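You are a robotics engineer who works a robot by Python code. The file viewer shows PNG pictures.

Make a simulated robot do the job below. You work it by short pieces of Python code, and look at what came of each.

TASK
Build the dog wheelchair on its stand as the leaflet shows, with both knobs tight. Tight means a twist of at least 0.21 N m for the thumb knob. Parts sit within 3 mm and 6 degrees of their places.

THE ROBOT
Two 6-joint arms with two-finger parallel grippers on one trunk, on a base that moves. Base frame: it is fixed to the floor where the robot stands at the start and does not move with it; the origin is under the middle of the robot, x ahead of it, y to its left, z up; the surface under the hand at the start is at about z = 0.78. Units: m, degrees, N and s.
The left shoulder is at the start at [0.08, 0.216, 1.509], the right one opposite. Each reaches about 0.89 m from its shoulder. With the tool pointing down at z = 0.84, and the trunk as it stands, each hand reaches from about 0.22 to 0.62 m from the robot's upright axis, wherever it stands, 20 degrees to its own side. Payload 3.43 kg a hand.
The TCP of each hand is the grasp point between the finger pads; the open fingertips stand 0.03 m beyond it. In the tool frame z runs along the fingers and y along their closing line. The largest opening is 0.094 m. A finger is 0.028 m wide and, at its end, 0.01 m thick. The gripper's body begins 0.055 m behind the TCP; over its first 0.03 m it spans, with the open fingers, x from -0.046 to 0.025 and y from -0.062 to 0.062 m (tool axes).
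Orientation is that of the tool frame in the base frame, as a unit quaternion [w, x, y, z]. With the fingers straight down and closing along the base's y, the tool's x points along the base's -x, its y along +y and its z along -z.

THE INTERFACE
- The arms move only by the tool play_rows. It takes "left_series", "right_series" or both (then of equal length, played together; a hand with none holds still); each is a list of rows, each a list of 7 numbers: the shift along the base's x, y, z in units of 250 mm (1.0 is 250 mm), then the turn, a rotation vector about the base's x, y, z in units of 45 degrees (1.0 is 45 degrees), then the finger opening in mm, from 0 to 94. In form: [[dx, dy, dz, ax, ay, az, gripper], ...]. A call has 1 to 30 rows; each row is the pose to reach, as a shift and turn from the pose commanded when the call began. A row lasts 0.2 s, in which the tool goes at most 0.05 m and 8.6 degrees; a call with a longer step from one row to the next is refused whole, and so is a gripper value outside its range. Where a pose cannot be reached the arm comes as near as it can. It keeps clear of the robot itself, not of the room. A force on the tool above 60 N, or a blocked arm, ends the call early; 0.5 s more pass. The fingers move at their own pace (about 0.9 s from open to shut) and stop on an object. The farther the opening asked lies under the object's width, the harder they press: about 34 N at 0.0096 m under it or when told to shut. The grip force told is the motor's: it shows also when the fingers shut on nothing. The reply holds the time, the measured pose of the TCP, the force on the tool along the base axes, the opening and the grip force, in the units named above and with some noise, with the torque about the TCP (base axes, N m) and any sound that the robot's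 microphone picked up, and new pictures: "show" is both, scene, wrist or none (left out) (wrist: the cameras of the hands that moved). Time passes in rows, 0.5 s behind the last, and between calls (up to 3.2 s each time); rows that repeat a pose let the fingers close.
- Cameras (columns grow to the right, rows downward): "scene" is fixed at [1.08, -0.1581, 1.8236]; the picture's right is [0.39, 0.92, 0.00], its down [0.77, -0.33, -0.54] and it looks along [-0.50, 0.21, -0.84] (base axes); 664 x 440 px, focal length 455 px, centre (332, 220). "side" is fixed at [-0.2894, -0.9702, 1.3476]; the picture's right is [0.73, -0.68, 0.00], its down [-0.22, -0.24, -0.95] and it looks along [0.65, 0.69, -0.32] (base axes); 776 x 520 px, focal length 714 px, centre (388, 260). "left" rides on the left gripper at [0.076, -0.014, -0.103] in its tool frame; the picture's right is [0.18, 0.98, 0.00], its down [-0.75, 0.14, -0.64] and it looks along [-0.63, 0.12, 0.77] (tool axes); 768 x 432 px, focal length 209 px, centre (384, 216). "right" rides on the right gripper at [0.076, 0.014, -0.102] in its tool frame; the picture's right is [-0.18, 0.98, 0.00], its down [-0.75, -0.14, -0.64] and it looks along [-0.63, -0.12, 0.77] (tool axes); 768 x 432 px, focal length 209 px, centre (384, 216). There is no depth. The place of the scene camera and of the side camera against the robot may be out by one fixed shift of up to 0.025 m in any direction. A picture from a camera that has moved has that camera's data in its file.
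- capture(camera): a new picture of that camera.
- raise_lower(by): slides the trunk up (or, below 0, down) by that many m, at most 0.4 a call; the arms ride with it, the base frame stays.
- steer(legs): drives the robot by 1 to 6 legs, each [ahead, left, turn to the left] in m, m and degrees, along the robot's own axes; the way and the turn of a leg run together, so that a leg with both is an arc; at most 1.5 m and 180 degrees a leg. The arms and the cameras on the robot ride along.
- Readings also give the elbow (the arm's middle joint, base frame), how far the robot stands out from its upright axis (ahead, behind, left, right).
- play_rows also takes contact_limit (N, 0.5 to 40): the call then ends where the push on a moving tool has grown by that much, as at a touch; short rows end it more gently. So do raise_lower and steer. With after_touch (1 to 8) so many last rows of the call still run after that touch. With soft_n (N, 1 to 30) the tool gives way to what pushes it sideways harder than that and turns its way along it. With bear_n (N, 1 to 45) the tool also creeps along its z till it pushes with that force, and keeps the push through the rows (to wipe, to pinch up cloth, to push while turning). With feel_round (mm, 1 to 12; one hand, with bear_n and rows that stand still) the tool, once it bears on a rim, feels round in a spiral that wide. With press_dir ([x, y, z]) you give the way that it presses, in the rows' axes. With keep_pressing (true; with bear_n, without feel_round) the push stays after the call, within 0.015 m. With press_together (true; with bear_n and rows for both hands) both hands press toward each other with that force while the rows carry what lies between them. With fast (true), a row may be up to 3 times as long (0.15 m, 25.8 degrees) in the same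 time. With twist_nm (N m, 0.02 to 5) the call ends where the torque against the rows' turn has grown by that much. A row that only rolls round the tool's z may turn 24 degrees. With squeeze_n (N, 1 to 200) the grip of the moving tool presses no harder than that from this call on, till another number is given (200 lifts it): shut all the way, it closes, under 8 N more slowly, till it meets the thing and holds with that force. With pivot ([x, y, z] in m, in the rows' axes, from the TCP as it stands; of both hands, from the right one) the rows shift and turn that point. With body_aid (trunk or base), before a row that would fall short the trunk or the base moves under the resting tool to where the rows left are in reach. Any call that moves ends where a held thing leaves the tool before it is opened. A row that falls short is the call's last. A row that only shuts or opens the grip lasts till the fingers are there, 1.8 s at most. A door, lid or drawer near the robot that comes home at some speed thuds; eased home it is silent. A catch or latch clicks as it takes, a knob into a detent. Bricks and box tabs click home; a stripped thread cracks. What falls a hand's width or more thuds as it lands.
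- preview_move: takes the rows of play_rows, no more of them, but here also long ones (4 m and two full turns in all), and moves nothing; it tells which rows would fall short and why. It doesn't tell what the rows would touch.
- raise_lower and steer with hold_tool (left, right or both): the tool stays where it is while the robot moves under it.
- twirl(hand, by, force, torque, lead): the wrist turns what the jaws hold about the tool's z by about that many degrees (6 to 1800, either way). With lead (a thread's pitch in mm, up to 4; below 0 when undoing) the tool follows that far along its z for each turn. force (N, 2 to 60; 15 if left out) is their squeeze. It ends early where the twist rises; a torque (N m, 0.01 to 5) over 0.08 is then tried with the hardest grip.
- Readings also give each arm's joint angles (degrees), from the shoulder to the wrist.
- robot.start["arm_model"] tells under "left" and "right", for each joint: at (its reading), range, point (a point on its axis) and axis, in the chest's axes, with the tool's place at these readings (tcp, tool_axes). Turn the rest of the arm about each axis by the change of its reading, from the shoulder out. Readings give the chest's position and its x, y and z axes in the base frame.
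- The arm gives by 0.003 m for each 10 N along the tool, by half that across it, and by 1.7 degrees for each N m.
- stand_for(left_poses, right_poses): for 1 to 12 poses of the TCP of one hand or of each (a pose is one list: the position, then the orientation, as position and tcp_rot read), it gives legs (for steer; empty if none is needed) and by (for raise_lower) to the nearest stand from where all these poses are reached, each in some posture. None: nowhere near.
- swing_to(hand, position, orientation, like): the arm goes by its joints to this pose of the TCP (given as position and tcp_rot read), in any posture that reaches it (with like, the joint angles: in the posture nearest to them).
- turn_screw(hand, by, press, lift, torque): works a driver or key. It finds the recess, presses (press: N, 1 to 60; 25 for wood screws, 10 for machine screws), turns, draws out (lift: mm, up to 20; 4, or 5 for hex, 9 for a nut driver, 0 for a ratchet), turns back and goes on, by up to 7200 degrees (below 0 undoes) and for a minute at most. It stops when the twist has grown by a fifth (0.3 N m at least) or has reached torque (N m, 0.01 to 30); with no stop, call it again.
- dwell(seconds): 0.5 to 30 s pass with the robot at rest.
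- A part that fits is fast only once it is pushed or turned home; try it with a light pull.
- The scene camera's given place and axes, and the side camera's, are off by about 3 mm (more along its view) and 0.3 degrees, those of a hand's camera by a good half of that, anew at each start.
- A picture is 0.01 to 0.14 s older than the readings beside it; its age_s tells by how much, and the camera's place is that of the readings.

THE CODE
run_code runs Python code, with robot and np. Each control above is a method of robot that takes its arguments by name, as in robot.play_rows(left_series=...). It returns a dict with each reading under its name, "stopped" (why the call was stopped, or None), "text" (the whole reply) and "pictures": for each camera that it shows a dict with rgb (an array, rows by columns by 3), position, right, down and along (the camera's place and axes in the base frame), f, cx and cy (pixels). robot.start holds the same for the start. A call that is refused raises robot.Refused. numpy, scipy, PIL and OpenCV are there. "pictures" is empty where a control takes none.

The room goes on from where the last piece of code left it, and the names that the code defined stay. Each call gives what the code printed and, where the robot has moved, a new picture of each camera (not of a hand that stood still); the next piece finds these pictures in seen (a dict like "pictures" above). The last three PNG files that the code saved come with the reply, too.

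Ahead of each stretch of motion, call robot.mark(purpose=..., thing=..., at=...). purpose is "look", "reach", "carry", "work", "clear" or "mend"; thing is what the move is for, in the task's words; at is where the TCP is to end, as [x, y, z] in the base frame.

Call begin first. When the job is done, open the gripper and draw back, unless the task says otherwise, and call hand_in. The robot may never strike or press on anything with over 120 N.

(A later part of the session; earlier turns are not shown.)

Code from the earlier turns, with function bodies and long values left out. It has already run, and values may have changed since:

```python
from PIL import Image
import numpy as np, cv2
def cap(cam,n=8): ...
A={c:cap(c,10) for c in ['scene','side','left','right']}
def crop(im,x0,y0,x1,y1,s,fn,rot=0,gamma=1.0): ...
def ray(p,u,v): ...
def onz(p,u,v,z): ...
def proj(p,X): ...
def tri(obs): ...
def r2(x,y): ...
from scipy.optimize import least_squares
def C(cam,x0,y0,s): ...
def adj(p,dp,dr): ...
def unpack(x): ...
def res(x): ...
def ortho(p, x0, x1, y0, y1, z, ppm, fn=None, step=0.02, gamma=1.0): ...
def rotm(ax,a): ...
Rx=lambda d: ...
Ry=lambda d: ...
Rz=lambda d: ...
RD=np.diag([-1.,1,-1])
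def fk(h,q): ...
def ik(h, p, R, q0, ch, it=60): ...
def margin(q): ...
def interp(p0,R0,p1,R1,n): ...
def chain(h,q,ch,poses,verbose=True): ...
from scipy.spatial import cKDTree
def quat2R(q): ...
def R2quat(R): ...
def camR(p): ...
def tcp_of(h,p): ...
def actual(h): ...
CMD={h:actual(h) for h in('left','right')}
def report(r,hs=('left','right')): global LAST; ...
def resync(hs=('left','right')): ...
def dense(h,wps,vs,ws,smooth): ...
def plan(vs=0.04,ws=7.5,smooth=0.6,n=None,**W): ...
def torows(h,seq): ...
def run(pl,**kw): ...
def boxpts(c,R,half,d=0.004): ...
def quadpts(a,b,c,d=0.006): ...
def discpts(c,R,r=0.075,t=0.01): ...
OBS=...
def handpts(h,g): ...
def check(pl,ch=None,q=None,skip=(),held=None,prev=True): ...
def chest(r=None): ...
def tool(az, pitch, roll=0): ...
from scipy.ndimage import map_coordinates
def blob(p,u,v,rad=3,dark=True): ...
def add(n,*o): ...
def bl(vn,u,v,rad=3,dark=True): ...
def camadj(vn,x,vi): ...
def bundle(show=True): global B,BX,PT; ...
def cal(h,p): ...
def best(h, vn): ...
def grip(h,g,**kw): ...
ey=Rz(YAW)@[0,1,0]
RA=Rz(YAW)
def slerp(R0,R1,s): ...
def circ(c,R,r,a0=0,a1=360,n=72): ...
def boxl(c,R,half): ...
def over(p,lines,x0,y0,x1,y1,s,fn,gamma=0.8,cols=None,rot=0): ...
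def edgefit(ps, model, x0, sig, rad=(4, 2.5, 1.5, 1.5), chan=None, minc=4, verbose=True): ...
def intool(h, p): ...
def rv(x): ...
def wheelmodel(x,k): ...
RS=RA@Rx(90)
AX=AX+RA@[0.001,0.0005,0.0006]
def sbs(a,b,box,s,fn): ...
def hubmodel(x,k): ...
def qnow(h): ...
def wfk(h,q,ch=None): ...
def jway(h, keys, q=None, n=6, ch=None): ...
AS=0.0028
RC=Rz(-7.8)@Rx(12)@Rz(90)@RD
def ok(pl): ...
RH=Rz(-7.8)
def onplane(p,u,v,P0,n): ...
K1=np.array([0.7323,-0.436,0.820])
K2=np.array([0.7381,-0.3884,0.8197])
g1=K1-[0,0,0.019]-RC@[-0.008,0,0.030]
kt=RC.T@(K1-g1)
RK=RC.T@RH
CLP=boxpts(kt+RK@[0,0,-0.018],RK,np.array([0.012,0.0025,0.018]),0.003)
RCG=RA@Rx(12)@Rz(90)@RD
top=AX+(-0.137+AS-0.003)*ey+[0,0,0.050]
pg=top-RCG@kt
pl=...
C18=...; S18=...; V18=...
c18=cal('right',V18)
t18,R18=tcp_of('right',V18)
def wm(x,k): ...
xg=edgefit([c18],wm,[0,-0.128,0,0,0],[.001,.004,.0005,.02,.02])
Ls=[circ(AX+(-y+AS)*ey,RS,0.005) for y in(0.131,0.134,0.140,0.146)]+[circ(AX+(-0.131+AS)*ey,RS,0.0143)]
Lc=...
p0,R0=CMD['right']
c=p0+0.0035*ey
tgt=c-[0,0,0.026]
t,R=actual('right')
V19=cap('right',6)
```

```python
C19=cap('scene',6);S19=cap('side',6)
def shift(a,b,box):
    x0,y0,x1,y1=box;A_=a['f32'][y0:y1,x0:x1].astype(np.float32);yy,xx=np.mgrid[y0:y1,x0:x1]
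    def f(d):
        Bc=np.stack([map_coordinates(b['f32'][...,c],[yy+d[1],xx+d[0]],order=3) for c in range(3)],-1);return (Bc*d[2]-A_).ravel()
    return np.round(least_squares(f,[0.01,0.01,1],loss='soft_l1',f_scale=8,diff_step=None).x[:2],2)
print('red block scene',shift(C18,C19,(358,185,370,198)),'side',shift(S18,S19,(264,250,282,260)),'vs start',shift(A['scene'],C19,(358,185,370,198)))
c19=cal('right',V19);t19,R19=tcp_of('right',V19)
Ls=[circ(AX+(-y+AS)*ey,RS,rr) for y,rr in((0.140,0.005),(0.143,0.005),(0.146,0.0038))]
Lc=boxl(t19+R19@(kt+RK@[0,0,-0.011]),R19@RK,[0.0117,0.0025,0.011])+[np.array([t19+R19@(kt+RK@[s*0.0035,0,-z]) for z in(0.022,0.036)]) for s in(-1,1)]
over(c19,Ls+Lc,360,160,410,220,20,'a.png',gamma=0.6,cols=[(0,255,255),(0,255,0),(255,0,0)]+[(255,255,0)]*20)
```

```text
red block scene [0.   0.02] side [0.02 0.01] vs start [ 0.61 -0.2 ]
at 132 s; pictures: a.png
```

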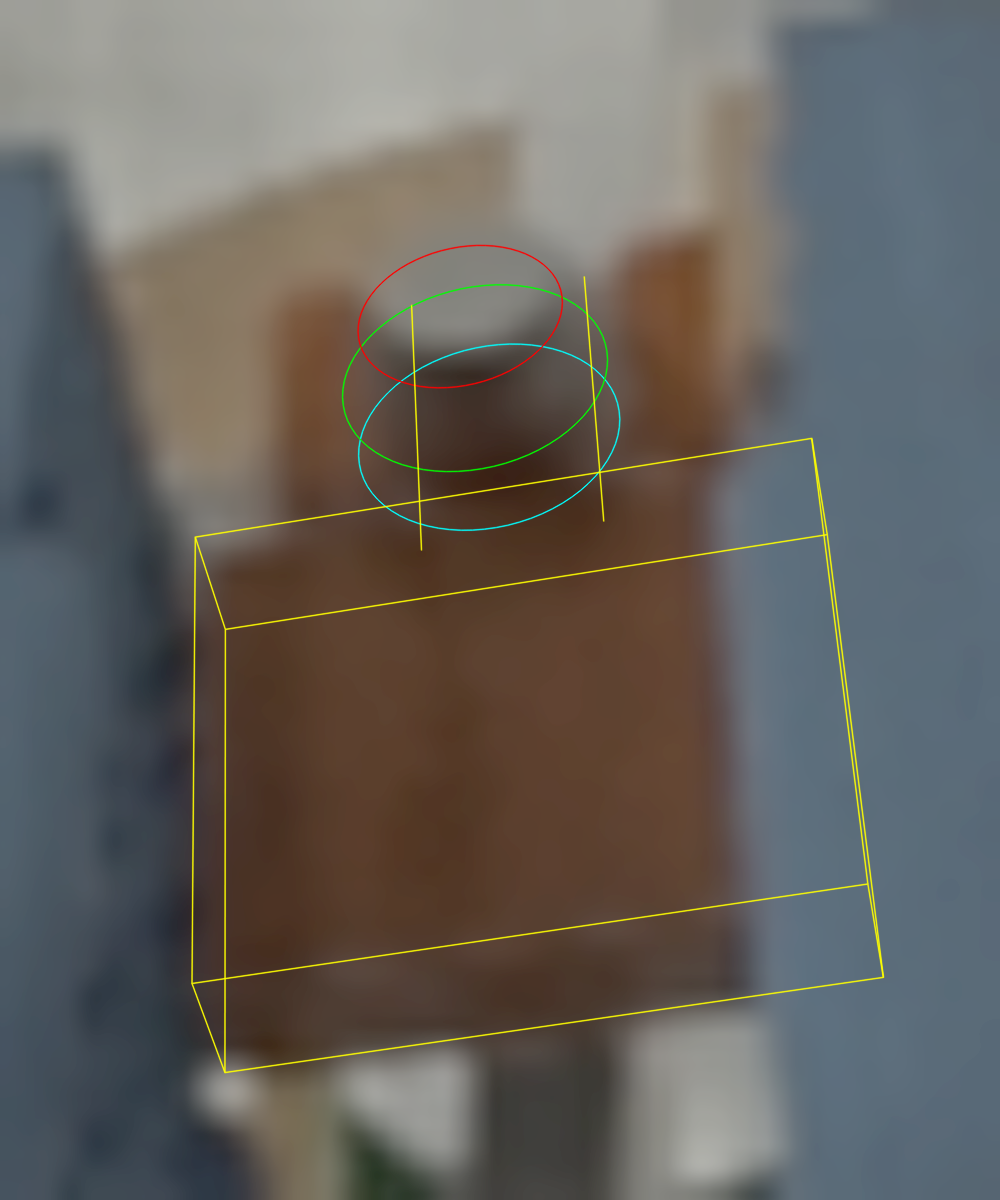

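```python
p0,R0=CMD['right']
r=run({'right':[(p0-[0,0,0.0007*i],R0,0) for i in(1,2,3,3,3,3)]},contact_limit=6)
t,R=actual('right');print('clip top in axle frame',RA.T@(t+R@kt-AX)*1000)
C20=cap('scene',5);S20=cap('side',5);V20=cap('right',5)
print('red block scene',shift(C18,C20,(358,185,370,198)),'side',shift(S18,S20,(264,250,282,260)))
print('stub in hand view',shift(V19,V20,(378,169,391,180)),'clip',shift(V19,V20,(374,203,396,214)),'saddle',shift(V19,V20,(475,22,500,48)))
sbs(V19,V20,(360,160,410,220),14,'a.png')
```

```text
stopped: None | t 132.9 | base [0.1004, -0.1545, 0.1] chest z 1.379
 right: at [ 0.4547 -0.0429  0.8981] cmd-act mm [ 0.7  1.8 -3.4] deg [-0.2  0.3 -0.1] F [0.6, 1.1, 4.3] T [0.16, 0.01, 0.0] w 0.0232 gf 33.8 q [ -46    7    0  103    8 -100  -39]
  > right joints allow a turn about the tool's z of: [210.0, -130.0]
clip top in axle frame [  -0.5613 -135.4614   25.3957]
red block scene [-0.04 -0.4 ] side [ 0.08 -1.1 ]
stub in hand view [0.01 0.  ] clip [-0.01 -0.01] saddle [0.8  0.74]
at 133 s; pictures: scene, side, a.png
```

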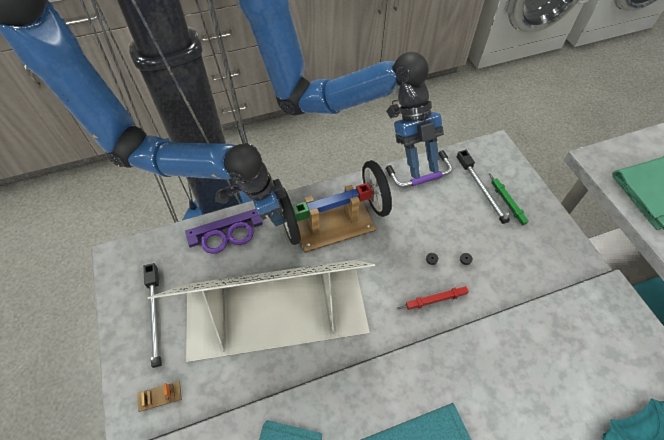

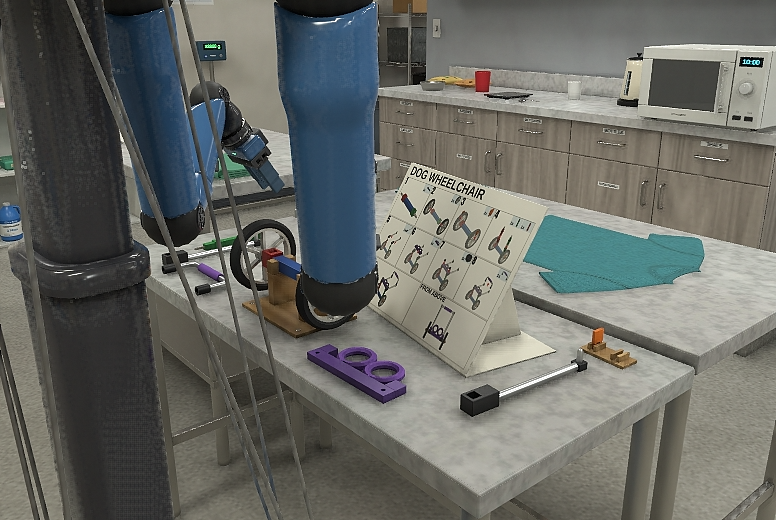

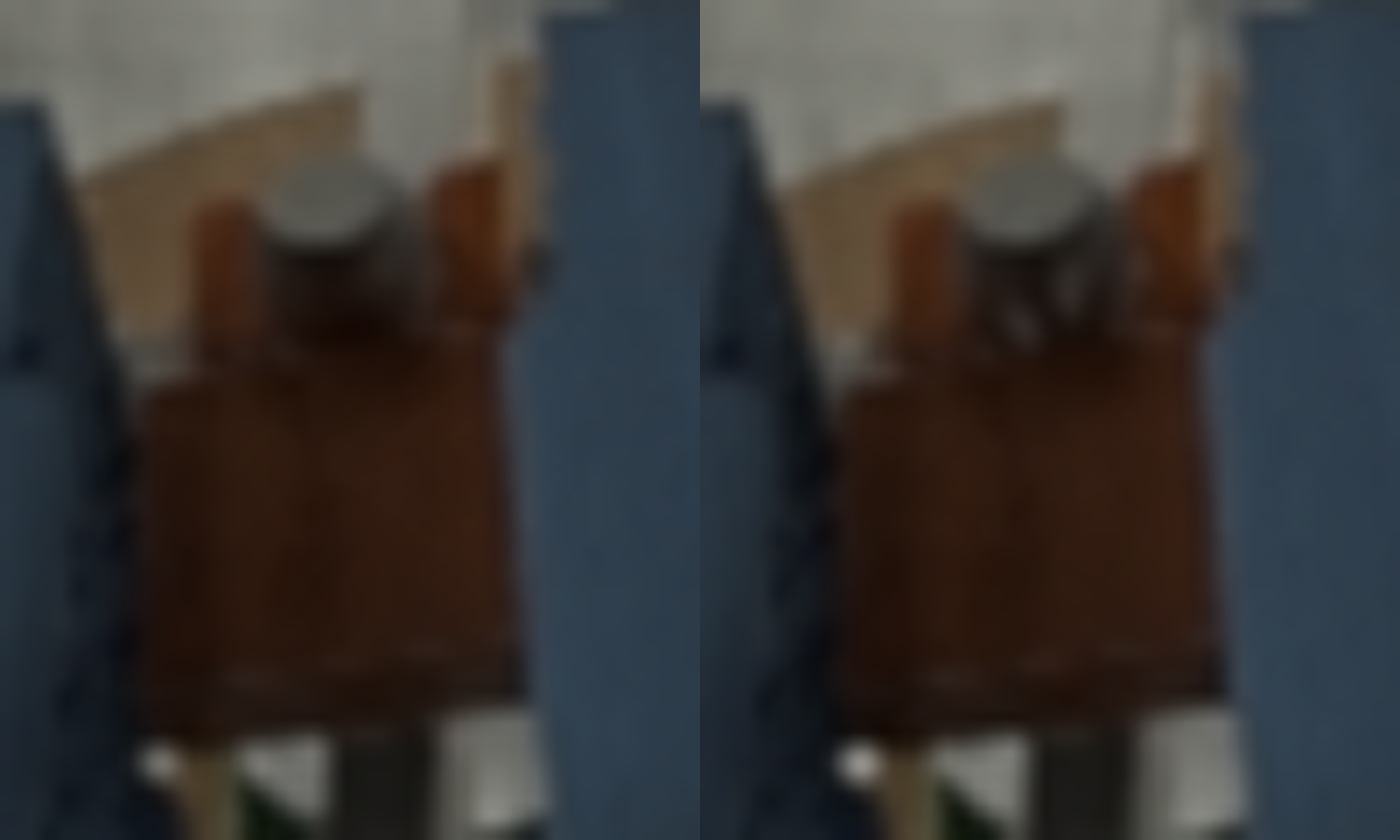

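```python
p0,R0=CMD['right']
r=run({'right':[(p0+[0,0,z],R0,0) for z in(0.002,0.004,0.0055,0.0055,0.0055,0.0055)]})
C21=cap('scene',5);S21=cap('side',5);V21=cap('right',5)
print('red block scene',shift(C18,C21,(358,185,370,198)),'side',shift(S18,S21,(264,250,282,260)),'green block',shift(C18,C21,(297,203,307,219)))
print('stub in hand view',shift(V19,V21,(378,169,391,180)),'clip',shift(V19,V21,(374,203,396,214)),'saddle',shift(V19,V21,(475,22,500,48)))
sbs(V19,V21,(360,160,410,220),14,'a.png')
```

```text
stopped: None | t 134.2 | base [0.1004, -0.1546, 0.1] chest z 1.379
 right: at [ 0.455  -0.0418  0.9012] cmd-act mm [ 0.5  0.6 -1.1] deg [ 0.1  0.1 -0.2] F [-0.1, 0.8, 0.0] T [0.0, 0.01, 0.01] w 0.0232 gf 34.2 q [ -46    8    0  103    8 -101  -38]
  > right joints allow a turn about the tool's z of: [210.0, -130.0]
red block scene [-0.03  0.15] side [0.17 0.  ] green block [-0.16 -0.03]
stub in hand view [-0.1  -1.95] clip [ 0.08 -0.01] saddle [-2.35  0.48]
at 134 s; pictures: scene, right, side, a.png
```

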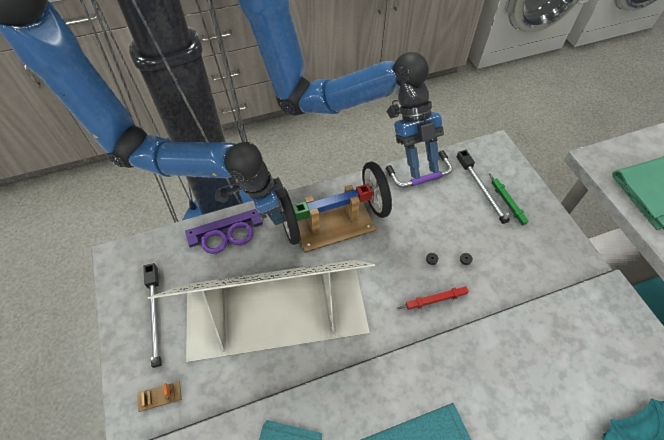

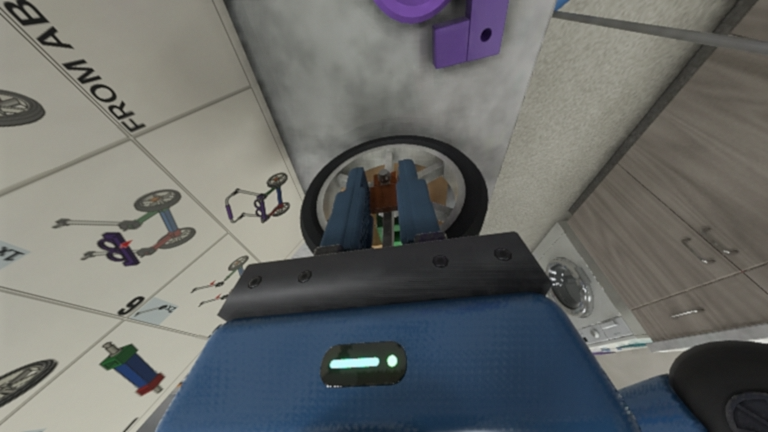

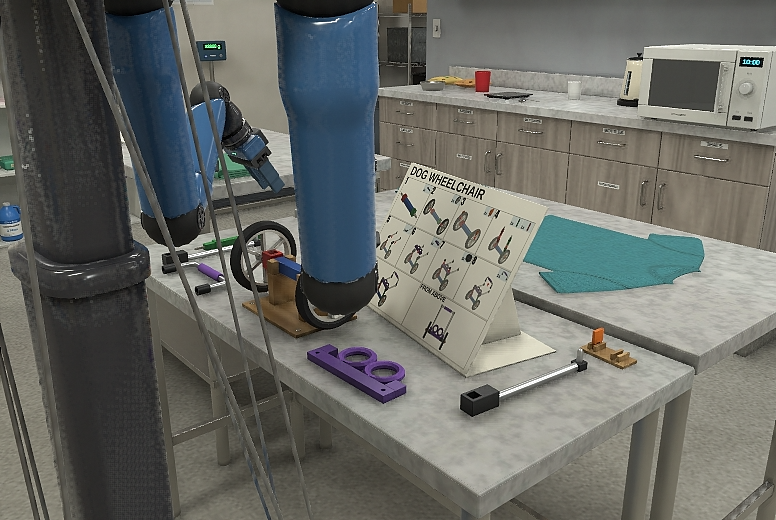

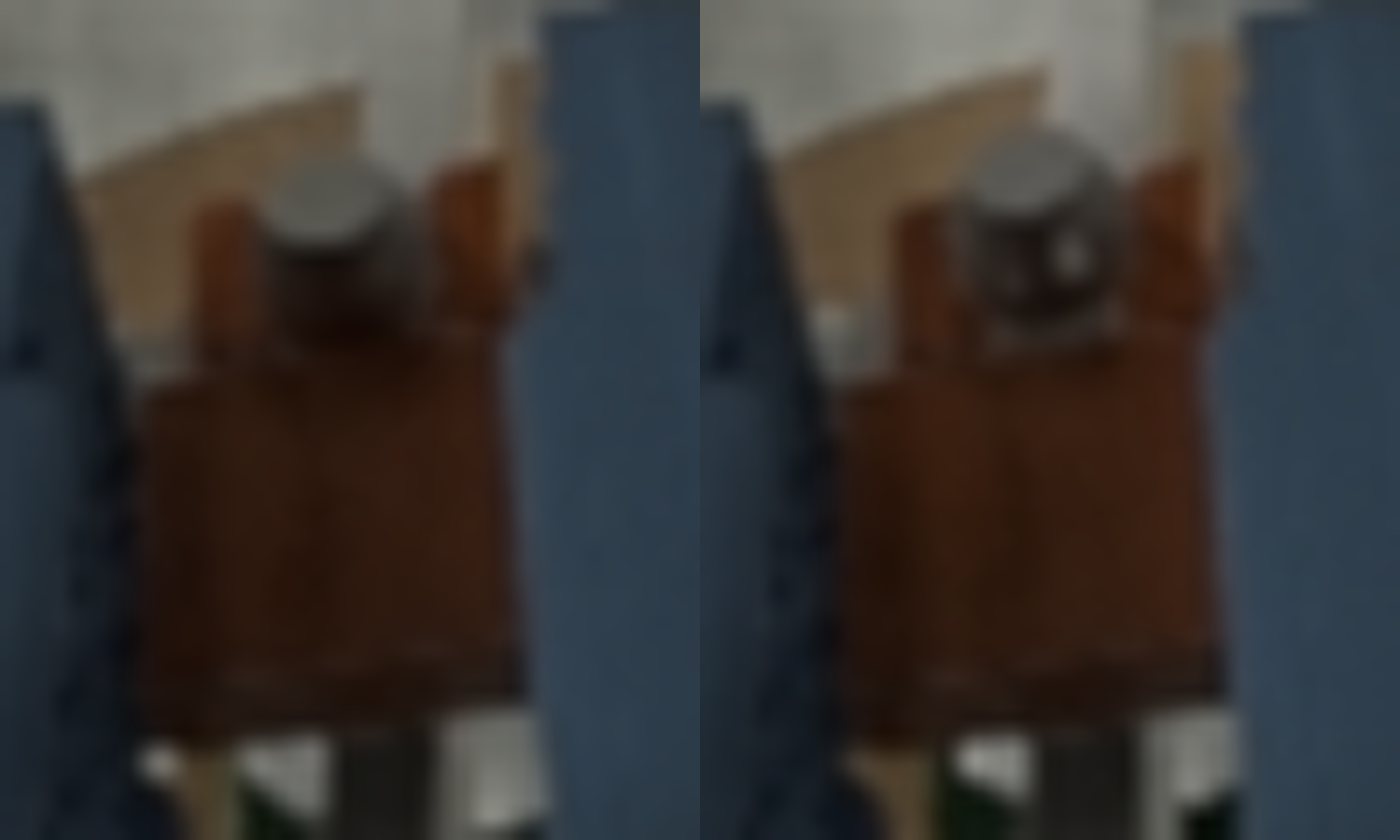

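```python
p0,R0=CMD['right'];p1=p0-[0,0,0.0033]+0.0003*ey
r=run({'right':[(p0-[0,0,0.002],R0,0),(p1,R0,0),(p1,R0,0),(p1,R0,36),(p1,R0,36)]})
V22=cap('right',5)
print('stub in hand view',shift(V19,V22,(378,169,391,180)),'clip',shift(V19,V22,(376,203,394,214)))
sbs(V19,V22,(355,160,415,220),13,'a.png')
```

```text
stopped: None | t 135.5 | base [0.1005, -0.1545, 0.1] chest z 1.379
 right: at [ 0.4544 -0.0427  0.8975] cmd-act mm [ 1.   1.8 -0.6] deg [ 0.1  0.2 -0.1] F [0.8, 0.1, -0.1] T [0.0, 0.01, -0.01] w 0.0358 gf 0.0 q [ -46    8    0  102    8 -101  -38]
  > right joints allow a turn about the tool's z of: [210.0, -130.0]
stub in hand view [0.08 0.7 ] clip [-0.27  0.95]
at 136 s; pictures: scene, right, side, a.png
```

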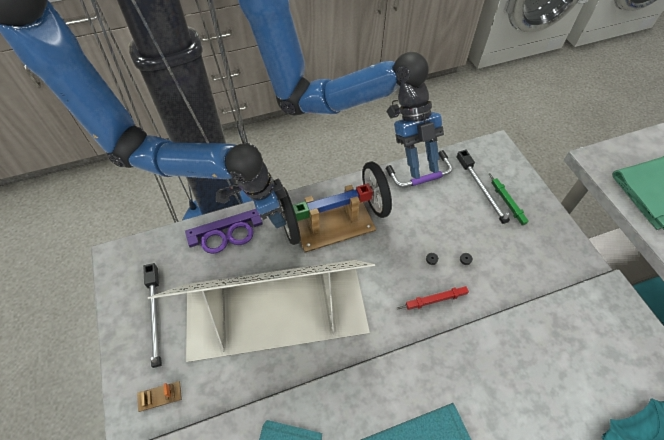

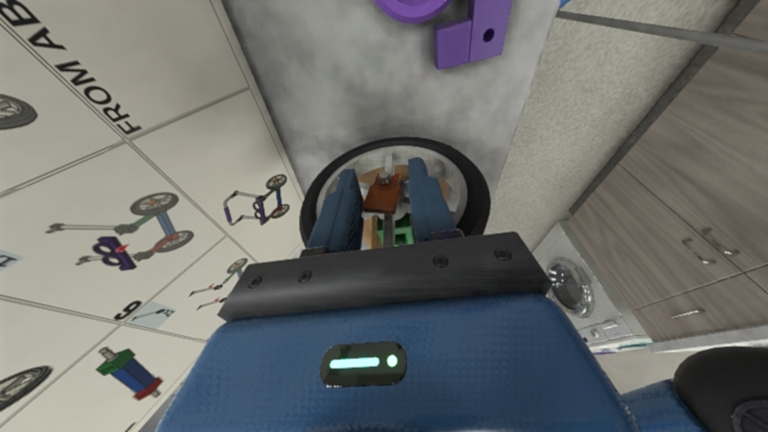

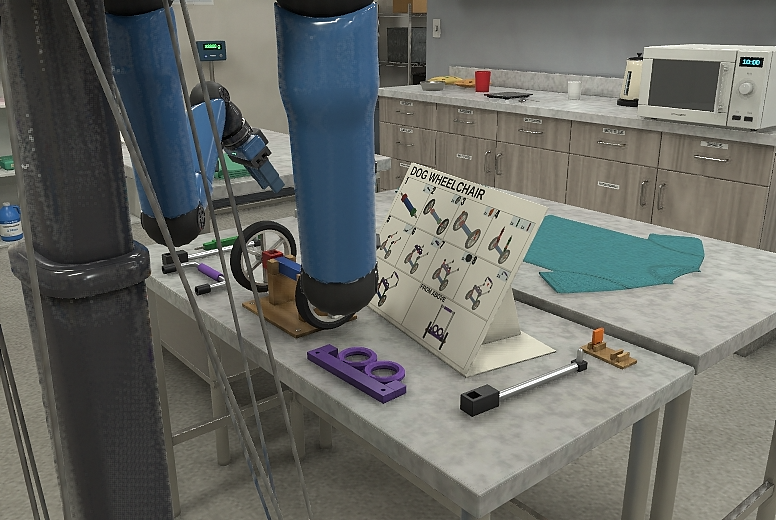

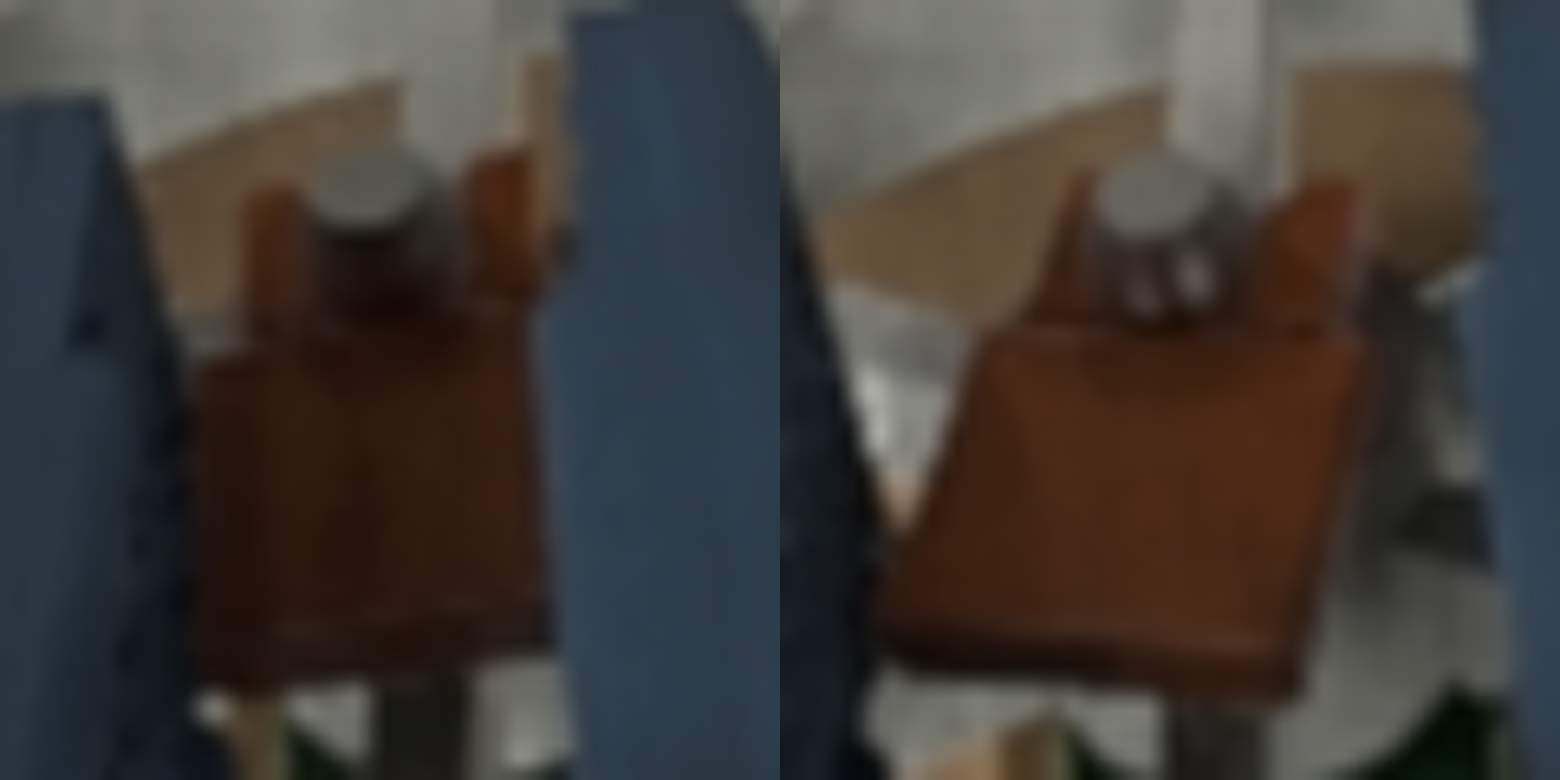

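```python
robot.mark(purpose='mend',thing='clip',at=CMD['right'][0].tolist())
p0,R0=CMD['right']
r=run({'right':[(p0,R0,30),(p0,R0,26),(p0,R0,0)]})
V23=cap('right',5)
print('stub in hand view',shift(V19,V23,(378,169,391,180)),'clip',shift(V19,V23,(376,203,394,214)))
sbs(V19,V23,(355,160,415,220),10,'a.png')
RHD=tool(-3.3,62,0)
edge=AX+0.022*ey+[0,0,0.012]   # beam top
ph=edge-RHD@[0.014,0,0.029]
print(ph)
pl=plan(left=[((0.50,0.21,1.0),tool(-3,56,0),10),(ph+[0,0.005,0.05],RHD,0),(ph+[0,0,0.008],RHD,0,0.4)])
q=check(pl)
X=handpts('right',24)@R0.T+p0;tr_=cKDTree(X);print('to right hand',min(tr_.query(handpts('left',g)@R.T+p)[0].min() for p,R,g in pl['left']))
```

```text
stopped: None | t 136.8 | base [0.1004, -0.1546, 0.1] chest z 1.379
 right: at [ 0.4547 -0.0425  0.8977] cmd-act mm [ 0.7  1.6 -0.8] deg [ 0.   0.2 -0.1] F [-0.7, -0.7, 3.1] T [0.07, 0.04, -0.02] w 0.0231 gf 33.6 q [ -46    8    0  102    8 -100  -38]
  > right joints allow a turn about the tool's z of: [210.0, -130.0]
stub in hand view [-0.02  0.02] clip [0.03 0.11]
[0.4639 0.1284 0.9083]
left 10 rows; margin 9 (row 5, joint 2) err 0.0000 end q [ 21 -24 132  11 -83 -23] near(mm,row): {('hand', 'wheelL'): (28, 3), ('hand', 'axle'): (4, 9)}
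every row is in reach
to right hand 0.07591959347266655
at 137 s; pictures: scene, right, side, a.png
```

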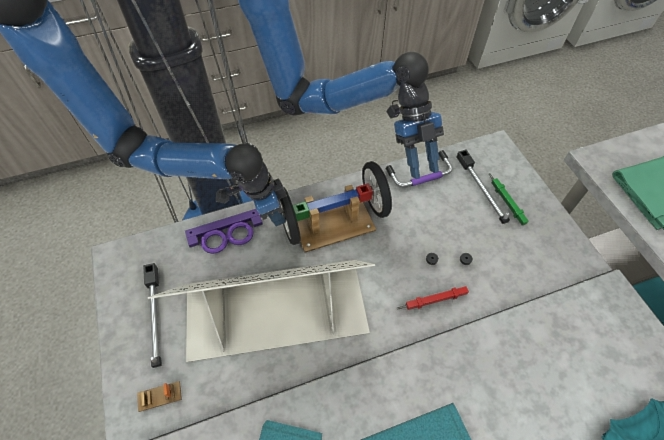

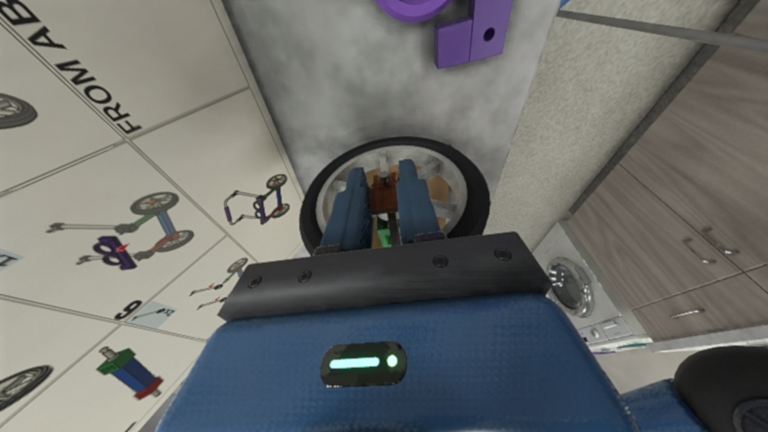

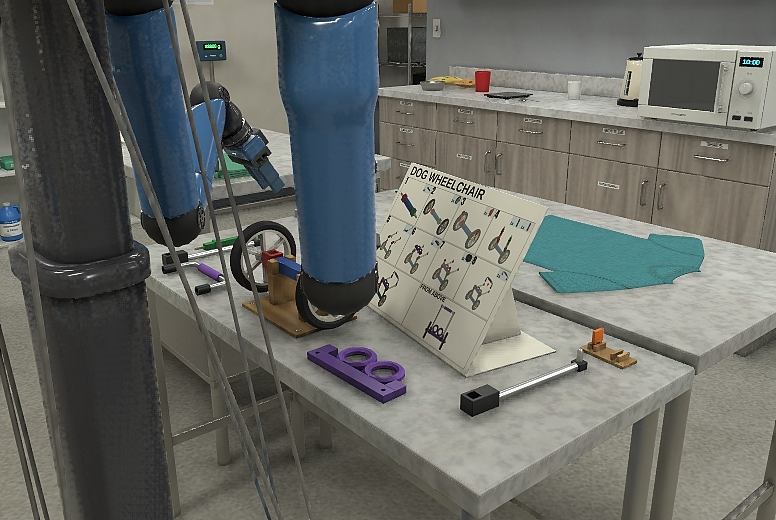

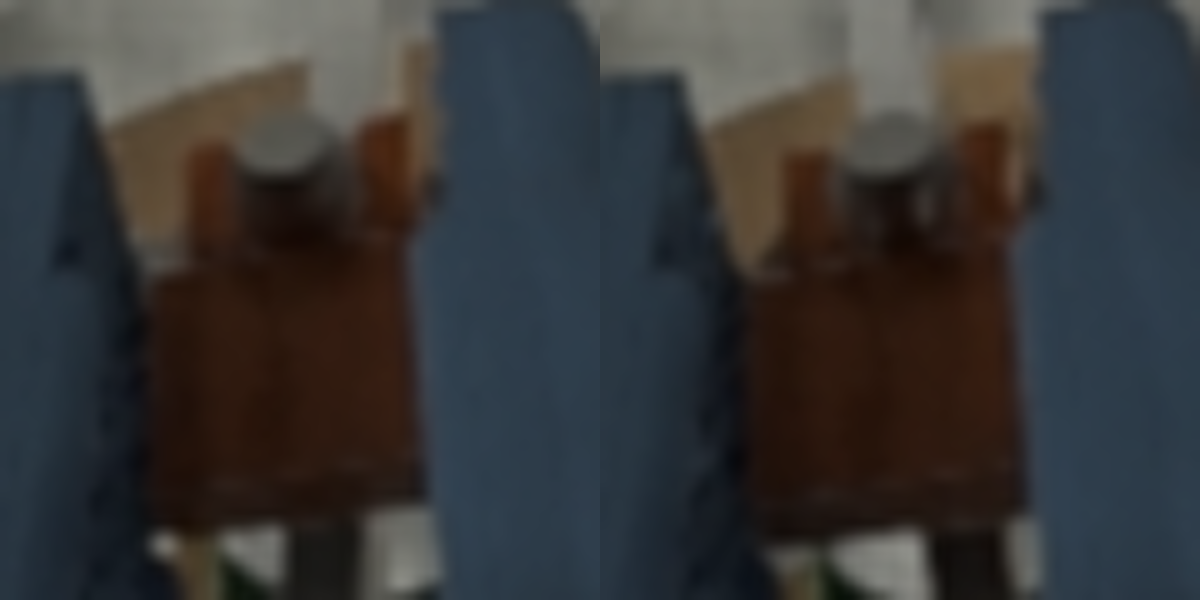

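```python
robot.mark(purpose='reach',thing='axle',at=ph.tolist())
r=run(pl)
VL=cap('left',4)
robot.mark(purpose='work',thing='axle',at=ph.tolist())
p,R=CMD['left']
r=run({'left':[(p,R,0)]*6},bear_n=16,press_dir=[0,0,-1],keep_pressing=True)
report(r)
Image.fromarray(VL['rgb']).save('a.png')
```

```text
stopped: None | t 139.3 | base [0.1004, -0.1545, 0.1] chest z 1.379
 left: at [0.4615 0.1283 0.9173] cmd-act mm [ 2.4  0.1 -1. ] deg [ 0.1 -0.1 -0.3] F [0.3, 0.6, -0.9] T [-0.01, -0.01, 0.0] w 0.0 gf 26.0 q [ 21 -24   0 132  11 -83 -23]
  > left joints allow a turn about the tool's z of: [140.0, -190.0]
stopped: None | t 140.6 | base [0.1005, -0.1545, 0.1] chest z 1.3787
 left: at [0.4621 0.128  0.9091] cmd-act mm [1.8 0.4 7.1] deg [-0.   0.5 -0.3] F [-0.8, 0.0, 16.7] T [0.02, -0.04, -0.04] w 0.0 gf 26.5 q [ 21 -24   0 131  11 -81 -24]
  > left joints allow a turn about the tool's z of: [140.0, -190.0]
stopped: None | t 140.6 | base [0.1005, -0.1545, 0.1] chest z 1.3787
 left: at [0.4621 0.128  0.9091] cmd-act mm [0. 0. 0.] deg [0. 0. 0.] F [-0.8, 0.0, 16.7] T [0.02, -0.04, -0.04] w 0.0 gf 26.5 q [ 21 -24   0 131  11 -81 -24]
 right: at [ 0.4557 -0.0418  0.897 ] cmd-act mm [-0.3  0.9 -0.1] deg [-0.2  0.4 -0. ] F [1.9, 2.4, 2.6] T [0.06, -0.07, -0.05] w 0.0231 gf 34.2 q [ -46    8    0  102    8 -100  -38]
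  > left joints allow a turn about the tool's z of: [140.0, -190.0]
at 141 s; pictures: scene, left, side, a.png
```

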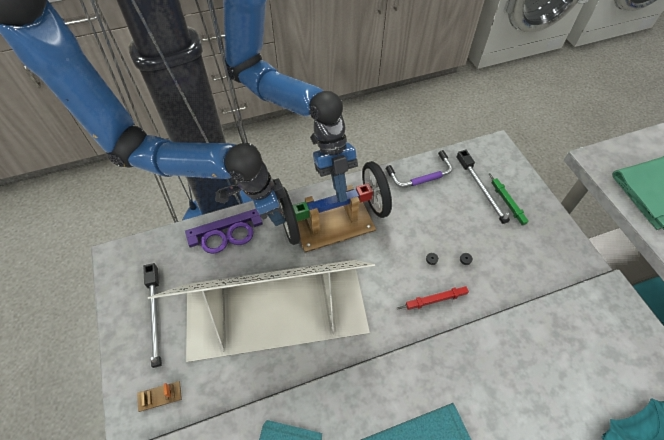

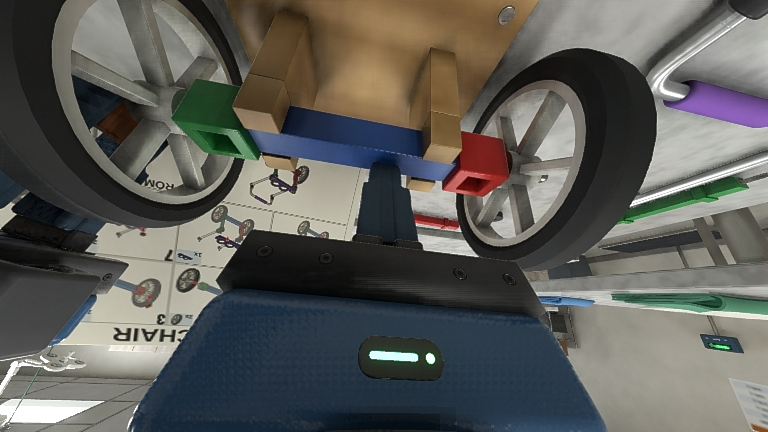

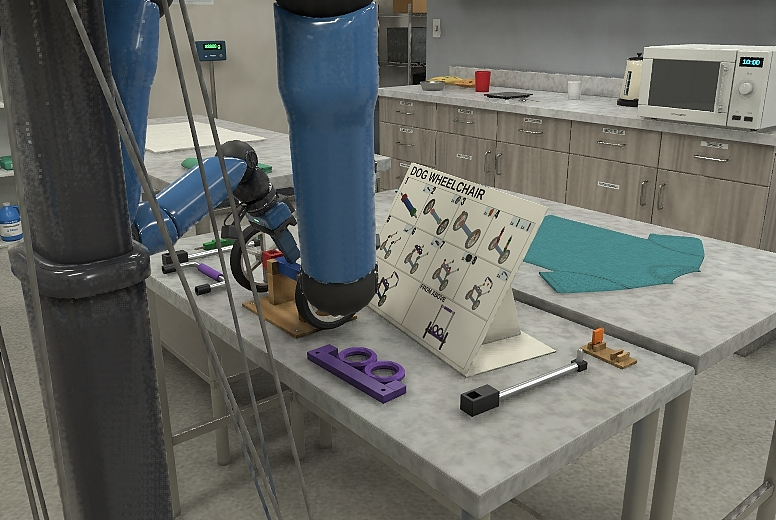

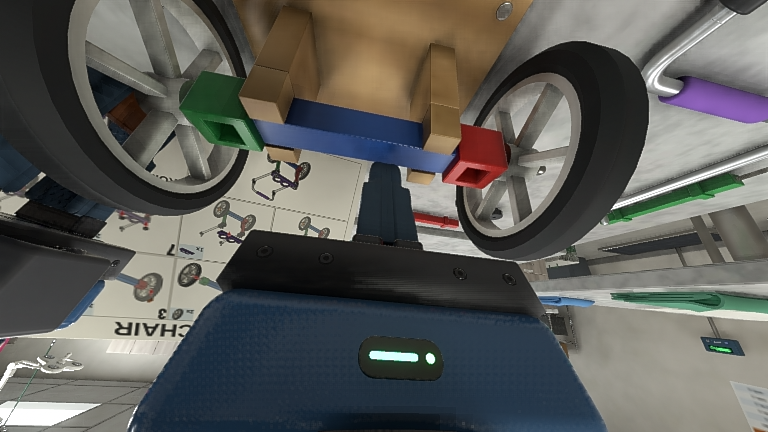

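```python
p0,R0=CMD['right']
robot.mark(purpose='work',thing='clip',at=(p0-[0,0,0.003]).tolist())
r=run({'right':[(p0-[0,0,0.0006*i],R0,0) for i in(1,2,3,4,5,5,5)]})
print('left F',r['left_ft_force'])
V24=cap('right',5)
print('stub in hand view',shift(V23,V24,(378,169,391,180)),'clip',shift(V23,V24,(376,203,394,214)),'saddle',shift(V23,V24,(475,22,500,48)))
sbs(V23,V24,(355,160,415,220),12,'a.png')
```

```text
stopped: None | t 142.1 | base [0.1004, -0.1546, 0.1] chest z 1.3787
 right: at [ 0.4539 -0.0414  0.8964] cmd-act mm [ 1.5  0.5 -2.5] deg [-0.3  0.2  0.1] F [2.8, 1.5, 6.9] T [0.14, -0.08, -0.06] w 0.0231 gf 33.7 q [ -46    8    0  102    8 -100  -38]
  > right joints allow a turn about the tool's z of: [210.0, -130.0]
left F [-0.6, 0.3, 15.9]
stub in hand view [-0.15  0.14] clip [ 0.11 -0.08] saddle [-0.83 -0.6 ]
at 142 s; pictures: scene, side, a.png
```

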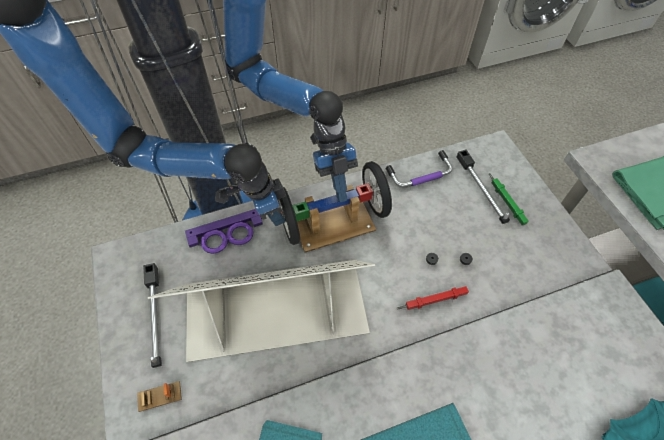

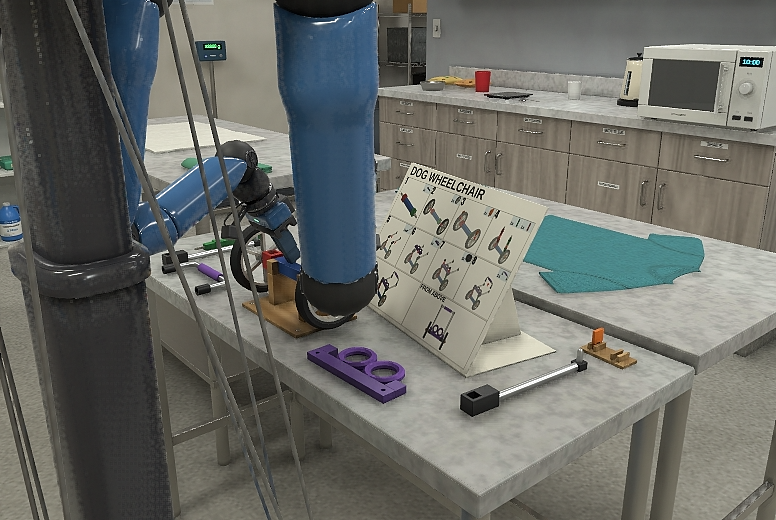

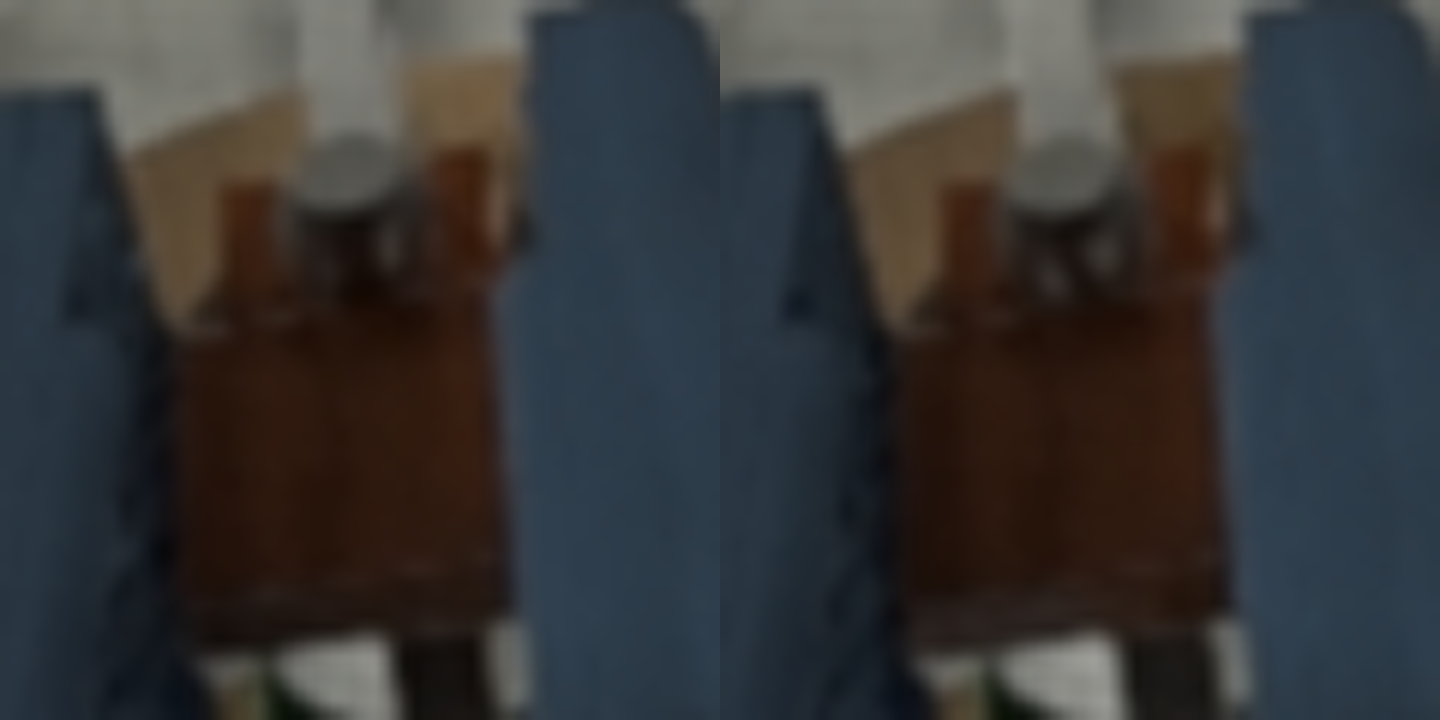

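```python
p0,R0=CMD['right']
r=run({'right':[(p0,R0,0)]*8},bear_n=16,press_dir=[0,0,-1])
print('left F',r['left_ft_force'])
V25=cap('right',5);S25=cap('side',4)
print('stub in hand view',shift(V23,V25,(378,169,391,180)),'clip',shift(V23,V25,(376,203,394,214)),'saddle',shift(V23,V25,(475,22,500,48)))
sbs(V23,V25,(355,160,415,220),12,'a.png')
```

```text
stopped: None | t 143.9 | base [0.1004, -0.1545, 0.1] chest z 1.3781
 right: at [ 0.4545 -0.0415  0.8967] cmd-act mm [ 0.9  0.6 -2.8] deg [-0.8  0.2 -0.1] F [-0.5, -0.9, 15.8] T [0.23, 0.0, -0.02] w 0.0231 gf 34.2 q [ -46    7    0  102    8 -100  -38]
  > right joints allow a turn about the tool's z of: [210.0, -130.0]
left F [1.0, 1.1, 14.5]
stub in hand view [-0.26  0.26] clip [ 0.09 -0.11] saddle [-0.05 -1.22]
at 144 s; pictures: scene, side, a.png
```

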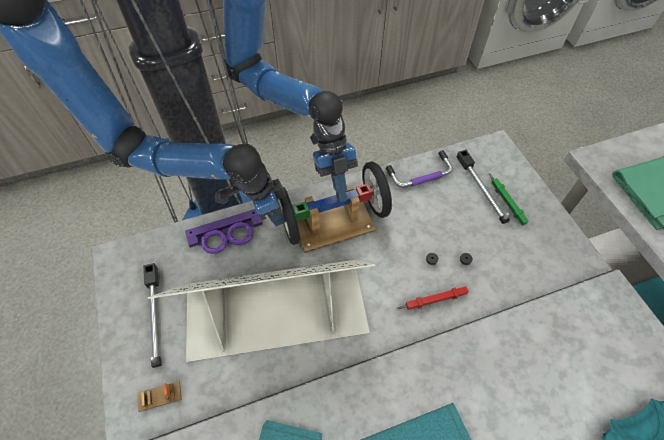

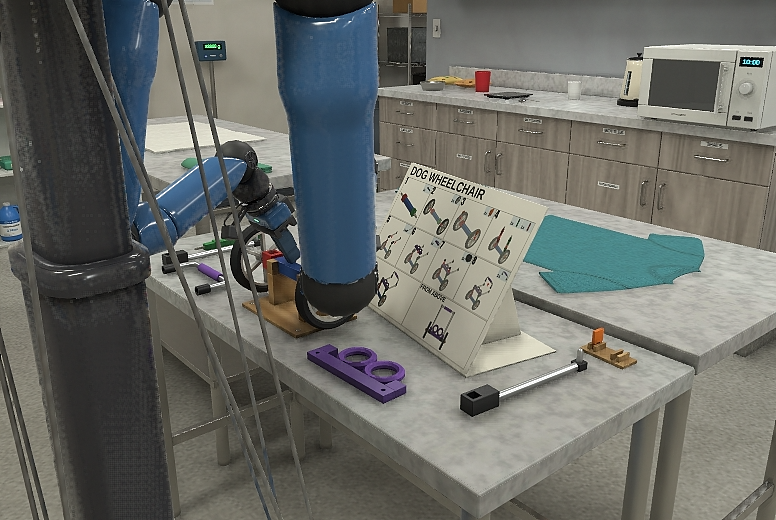

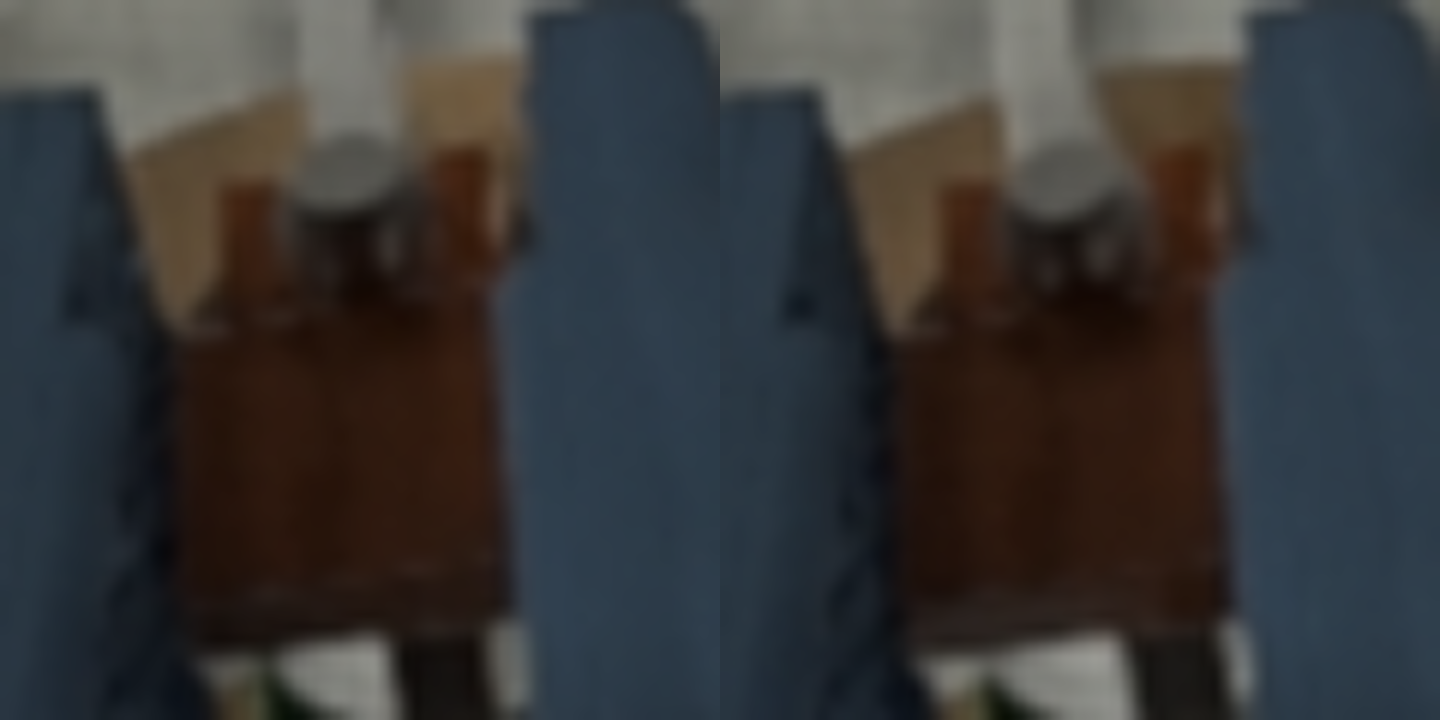

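```python
r=robot.dwell(seconds=0.5);print(r['right_ft_force'],r['left_ft_force'],r['right_position'])
f0=r['right_ft_force'][2]
p0,R0=CMD['right'];up=0.003+max(0,f0)/2500
r=run({'right':[(p0+[0,0,up*s],R0,0) for s in(0.25,0.5,0.75,1,1,1,1)]})
V26=cap('right',5)
print('stub in hand view',shift(V23,V26,(378,169,391,180)),'clip',shift(V23,V26,(376,203,394,214)),'saddle',shift(V23,V26,(475,22,500,48)))
sbs(V23,V26,(355,160,415,220),12,'a.png')
```

```text
[0.8, -1.4, 14.9] [-0.4, 0.5, 16.6] [0.4542, -0.0403, 0.8969]
stopped: None | t 145.9 | base [0.1004, -0.1545, 0.1] chest z 1.3781
 right: at [ 0.4541 -0.0418  0.8977] cmd-act mm [0.4 0.4 8. ] deg [ 0.6 -0.2  0.1] F [2.1, 2.4, 0.8] T [0.03, -0.08, -0.05] w 0.023 gf 34.1 q [ -46    8    0  102    8 -101  -38]
  > right joints allow a turn about the tool's z of: [210.0, -130.0]
stub in hand view [0.04 0.01] clip [ 0.14 -0.1 ] saddle [-2.66  0.12]
at 146 s; pictures: scene, side, a.png
```

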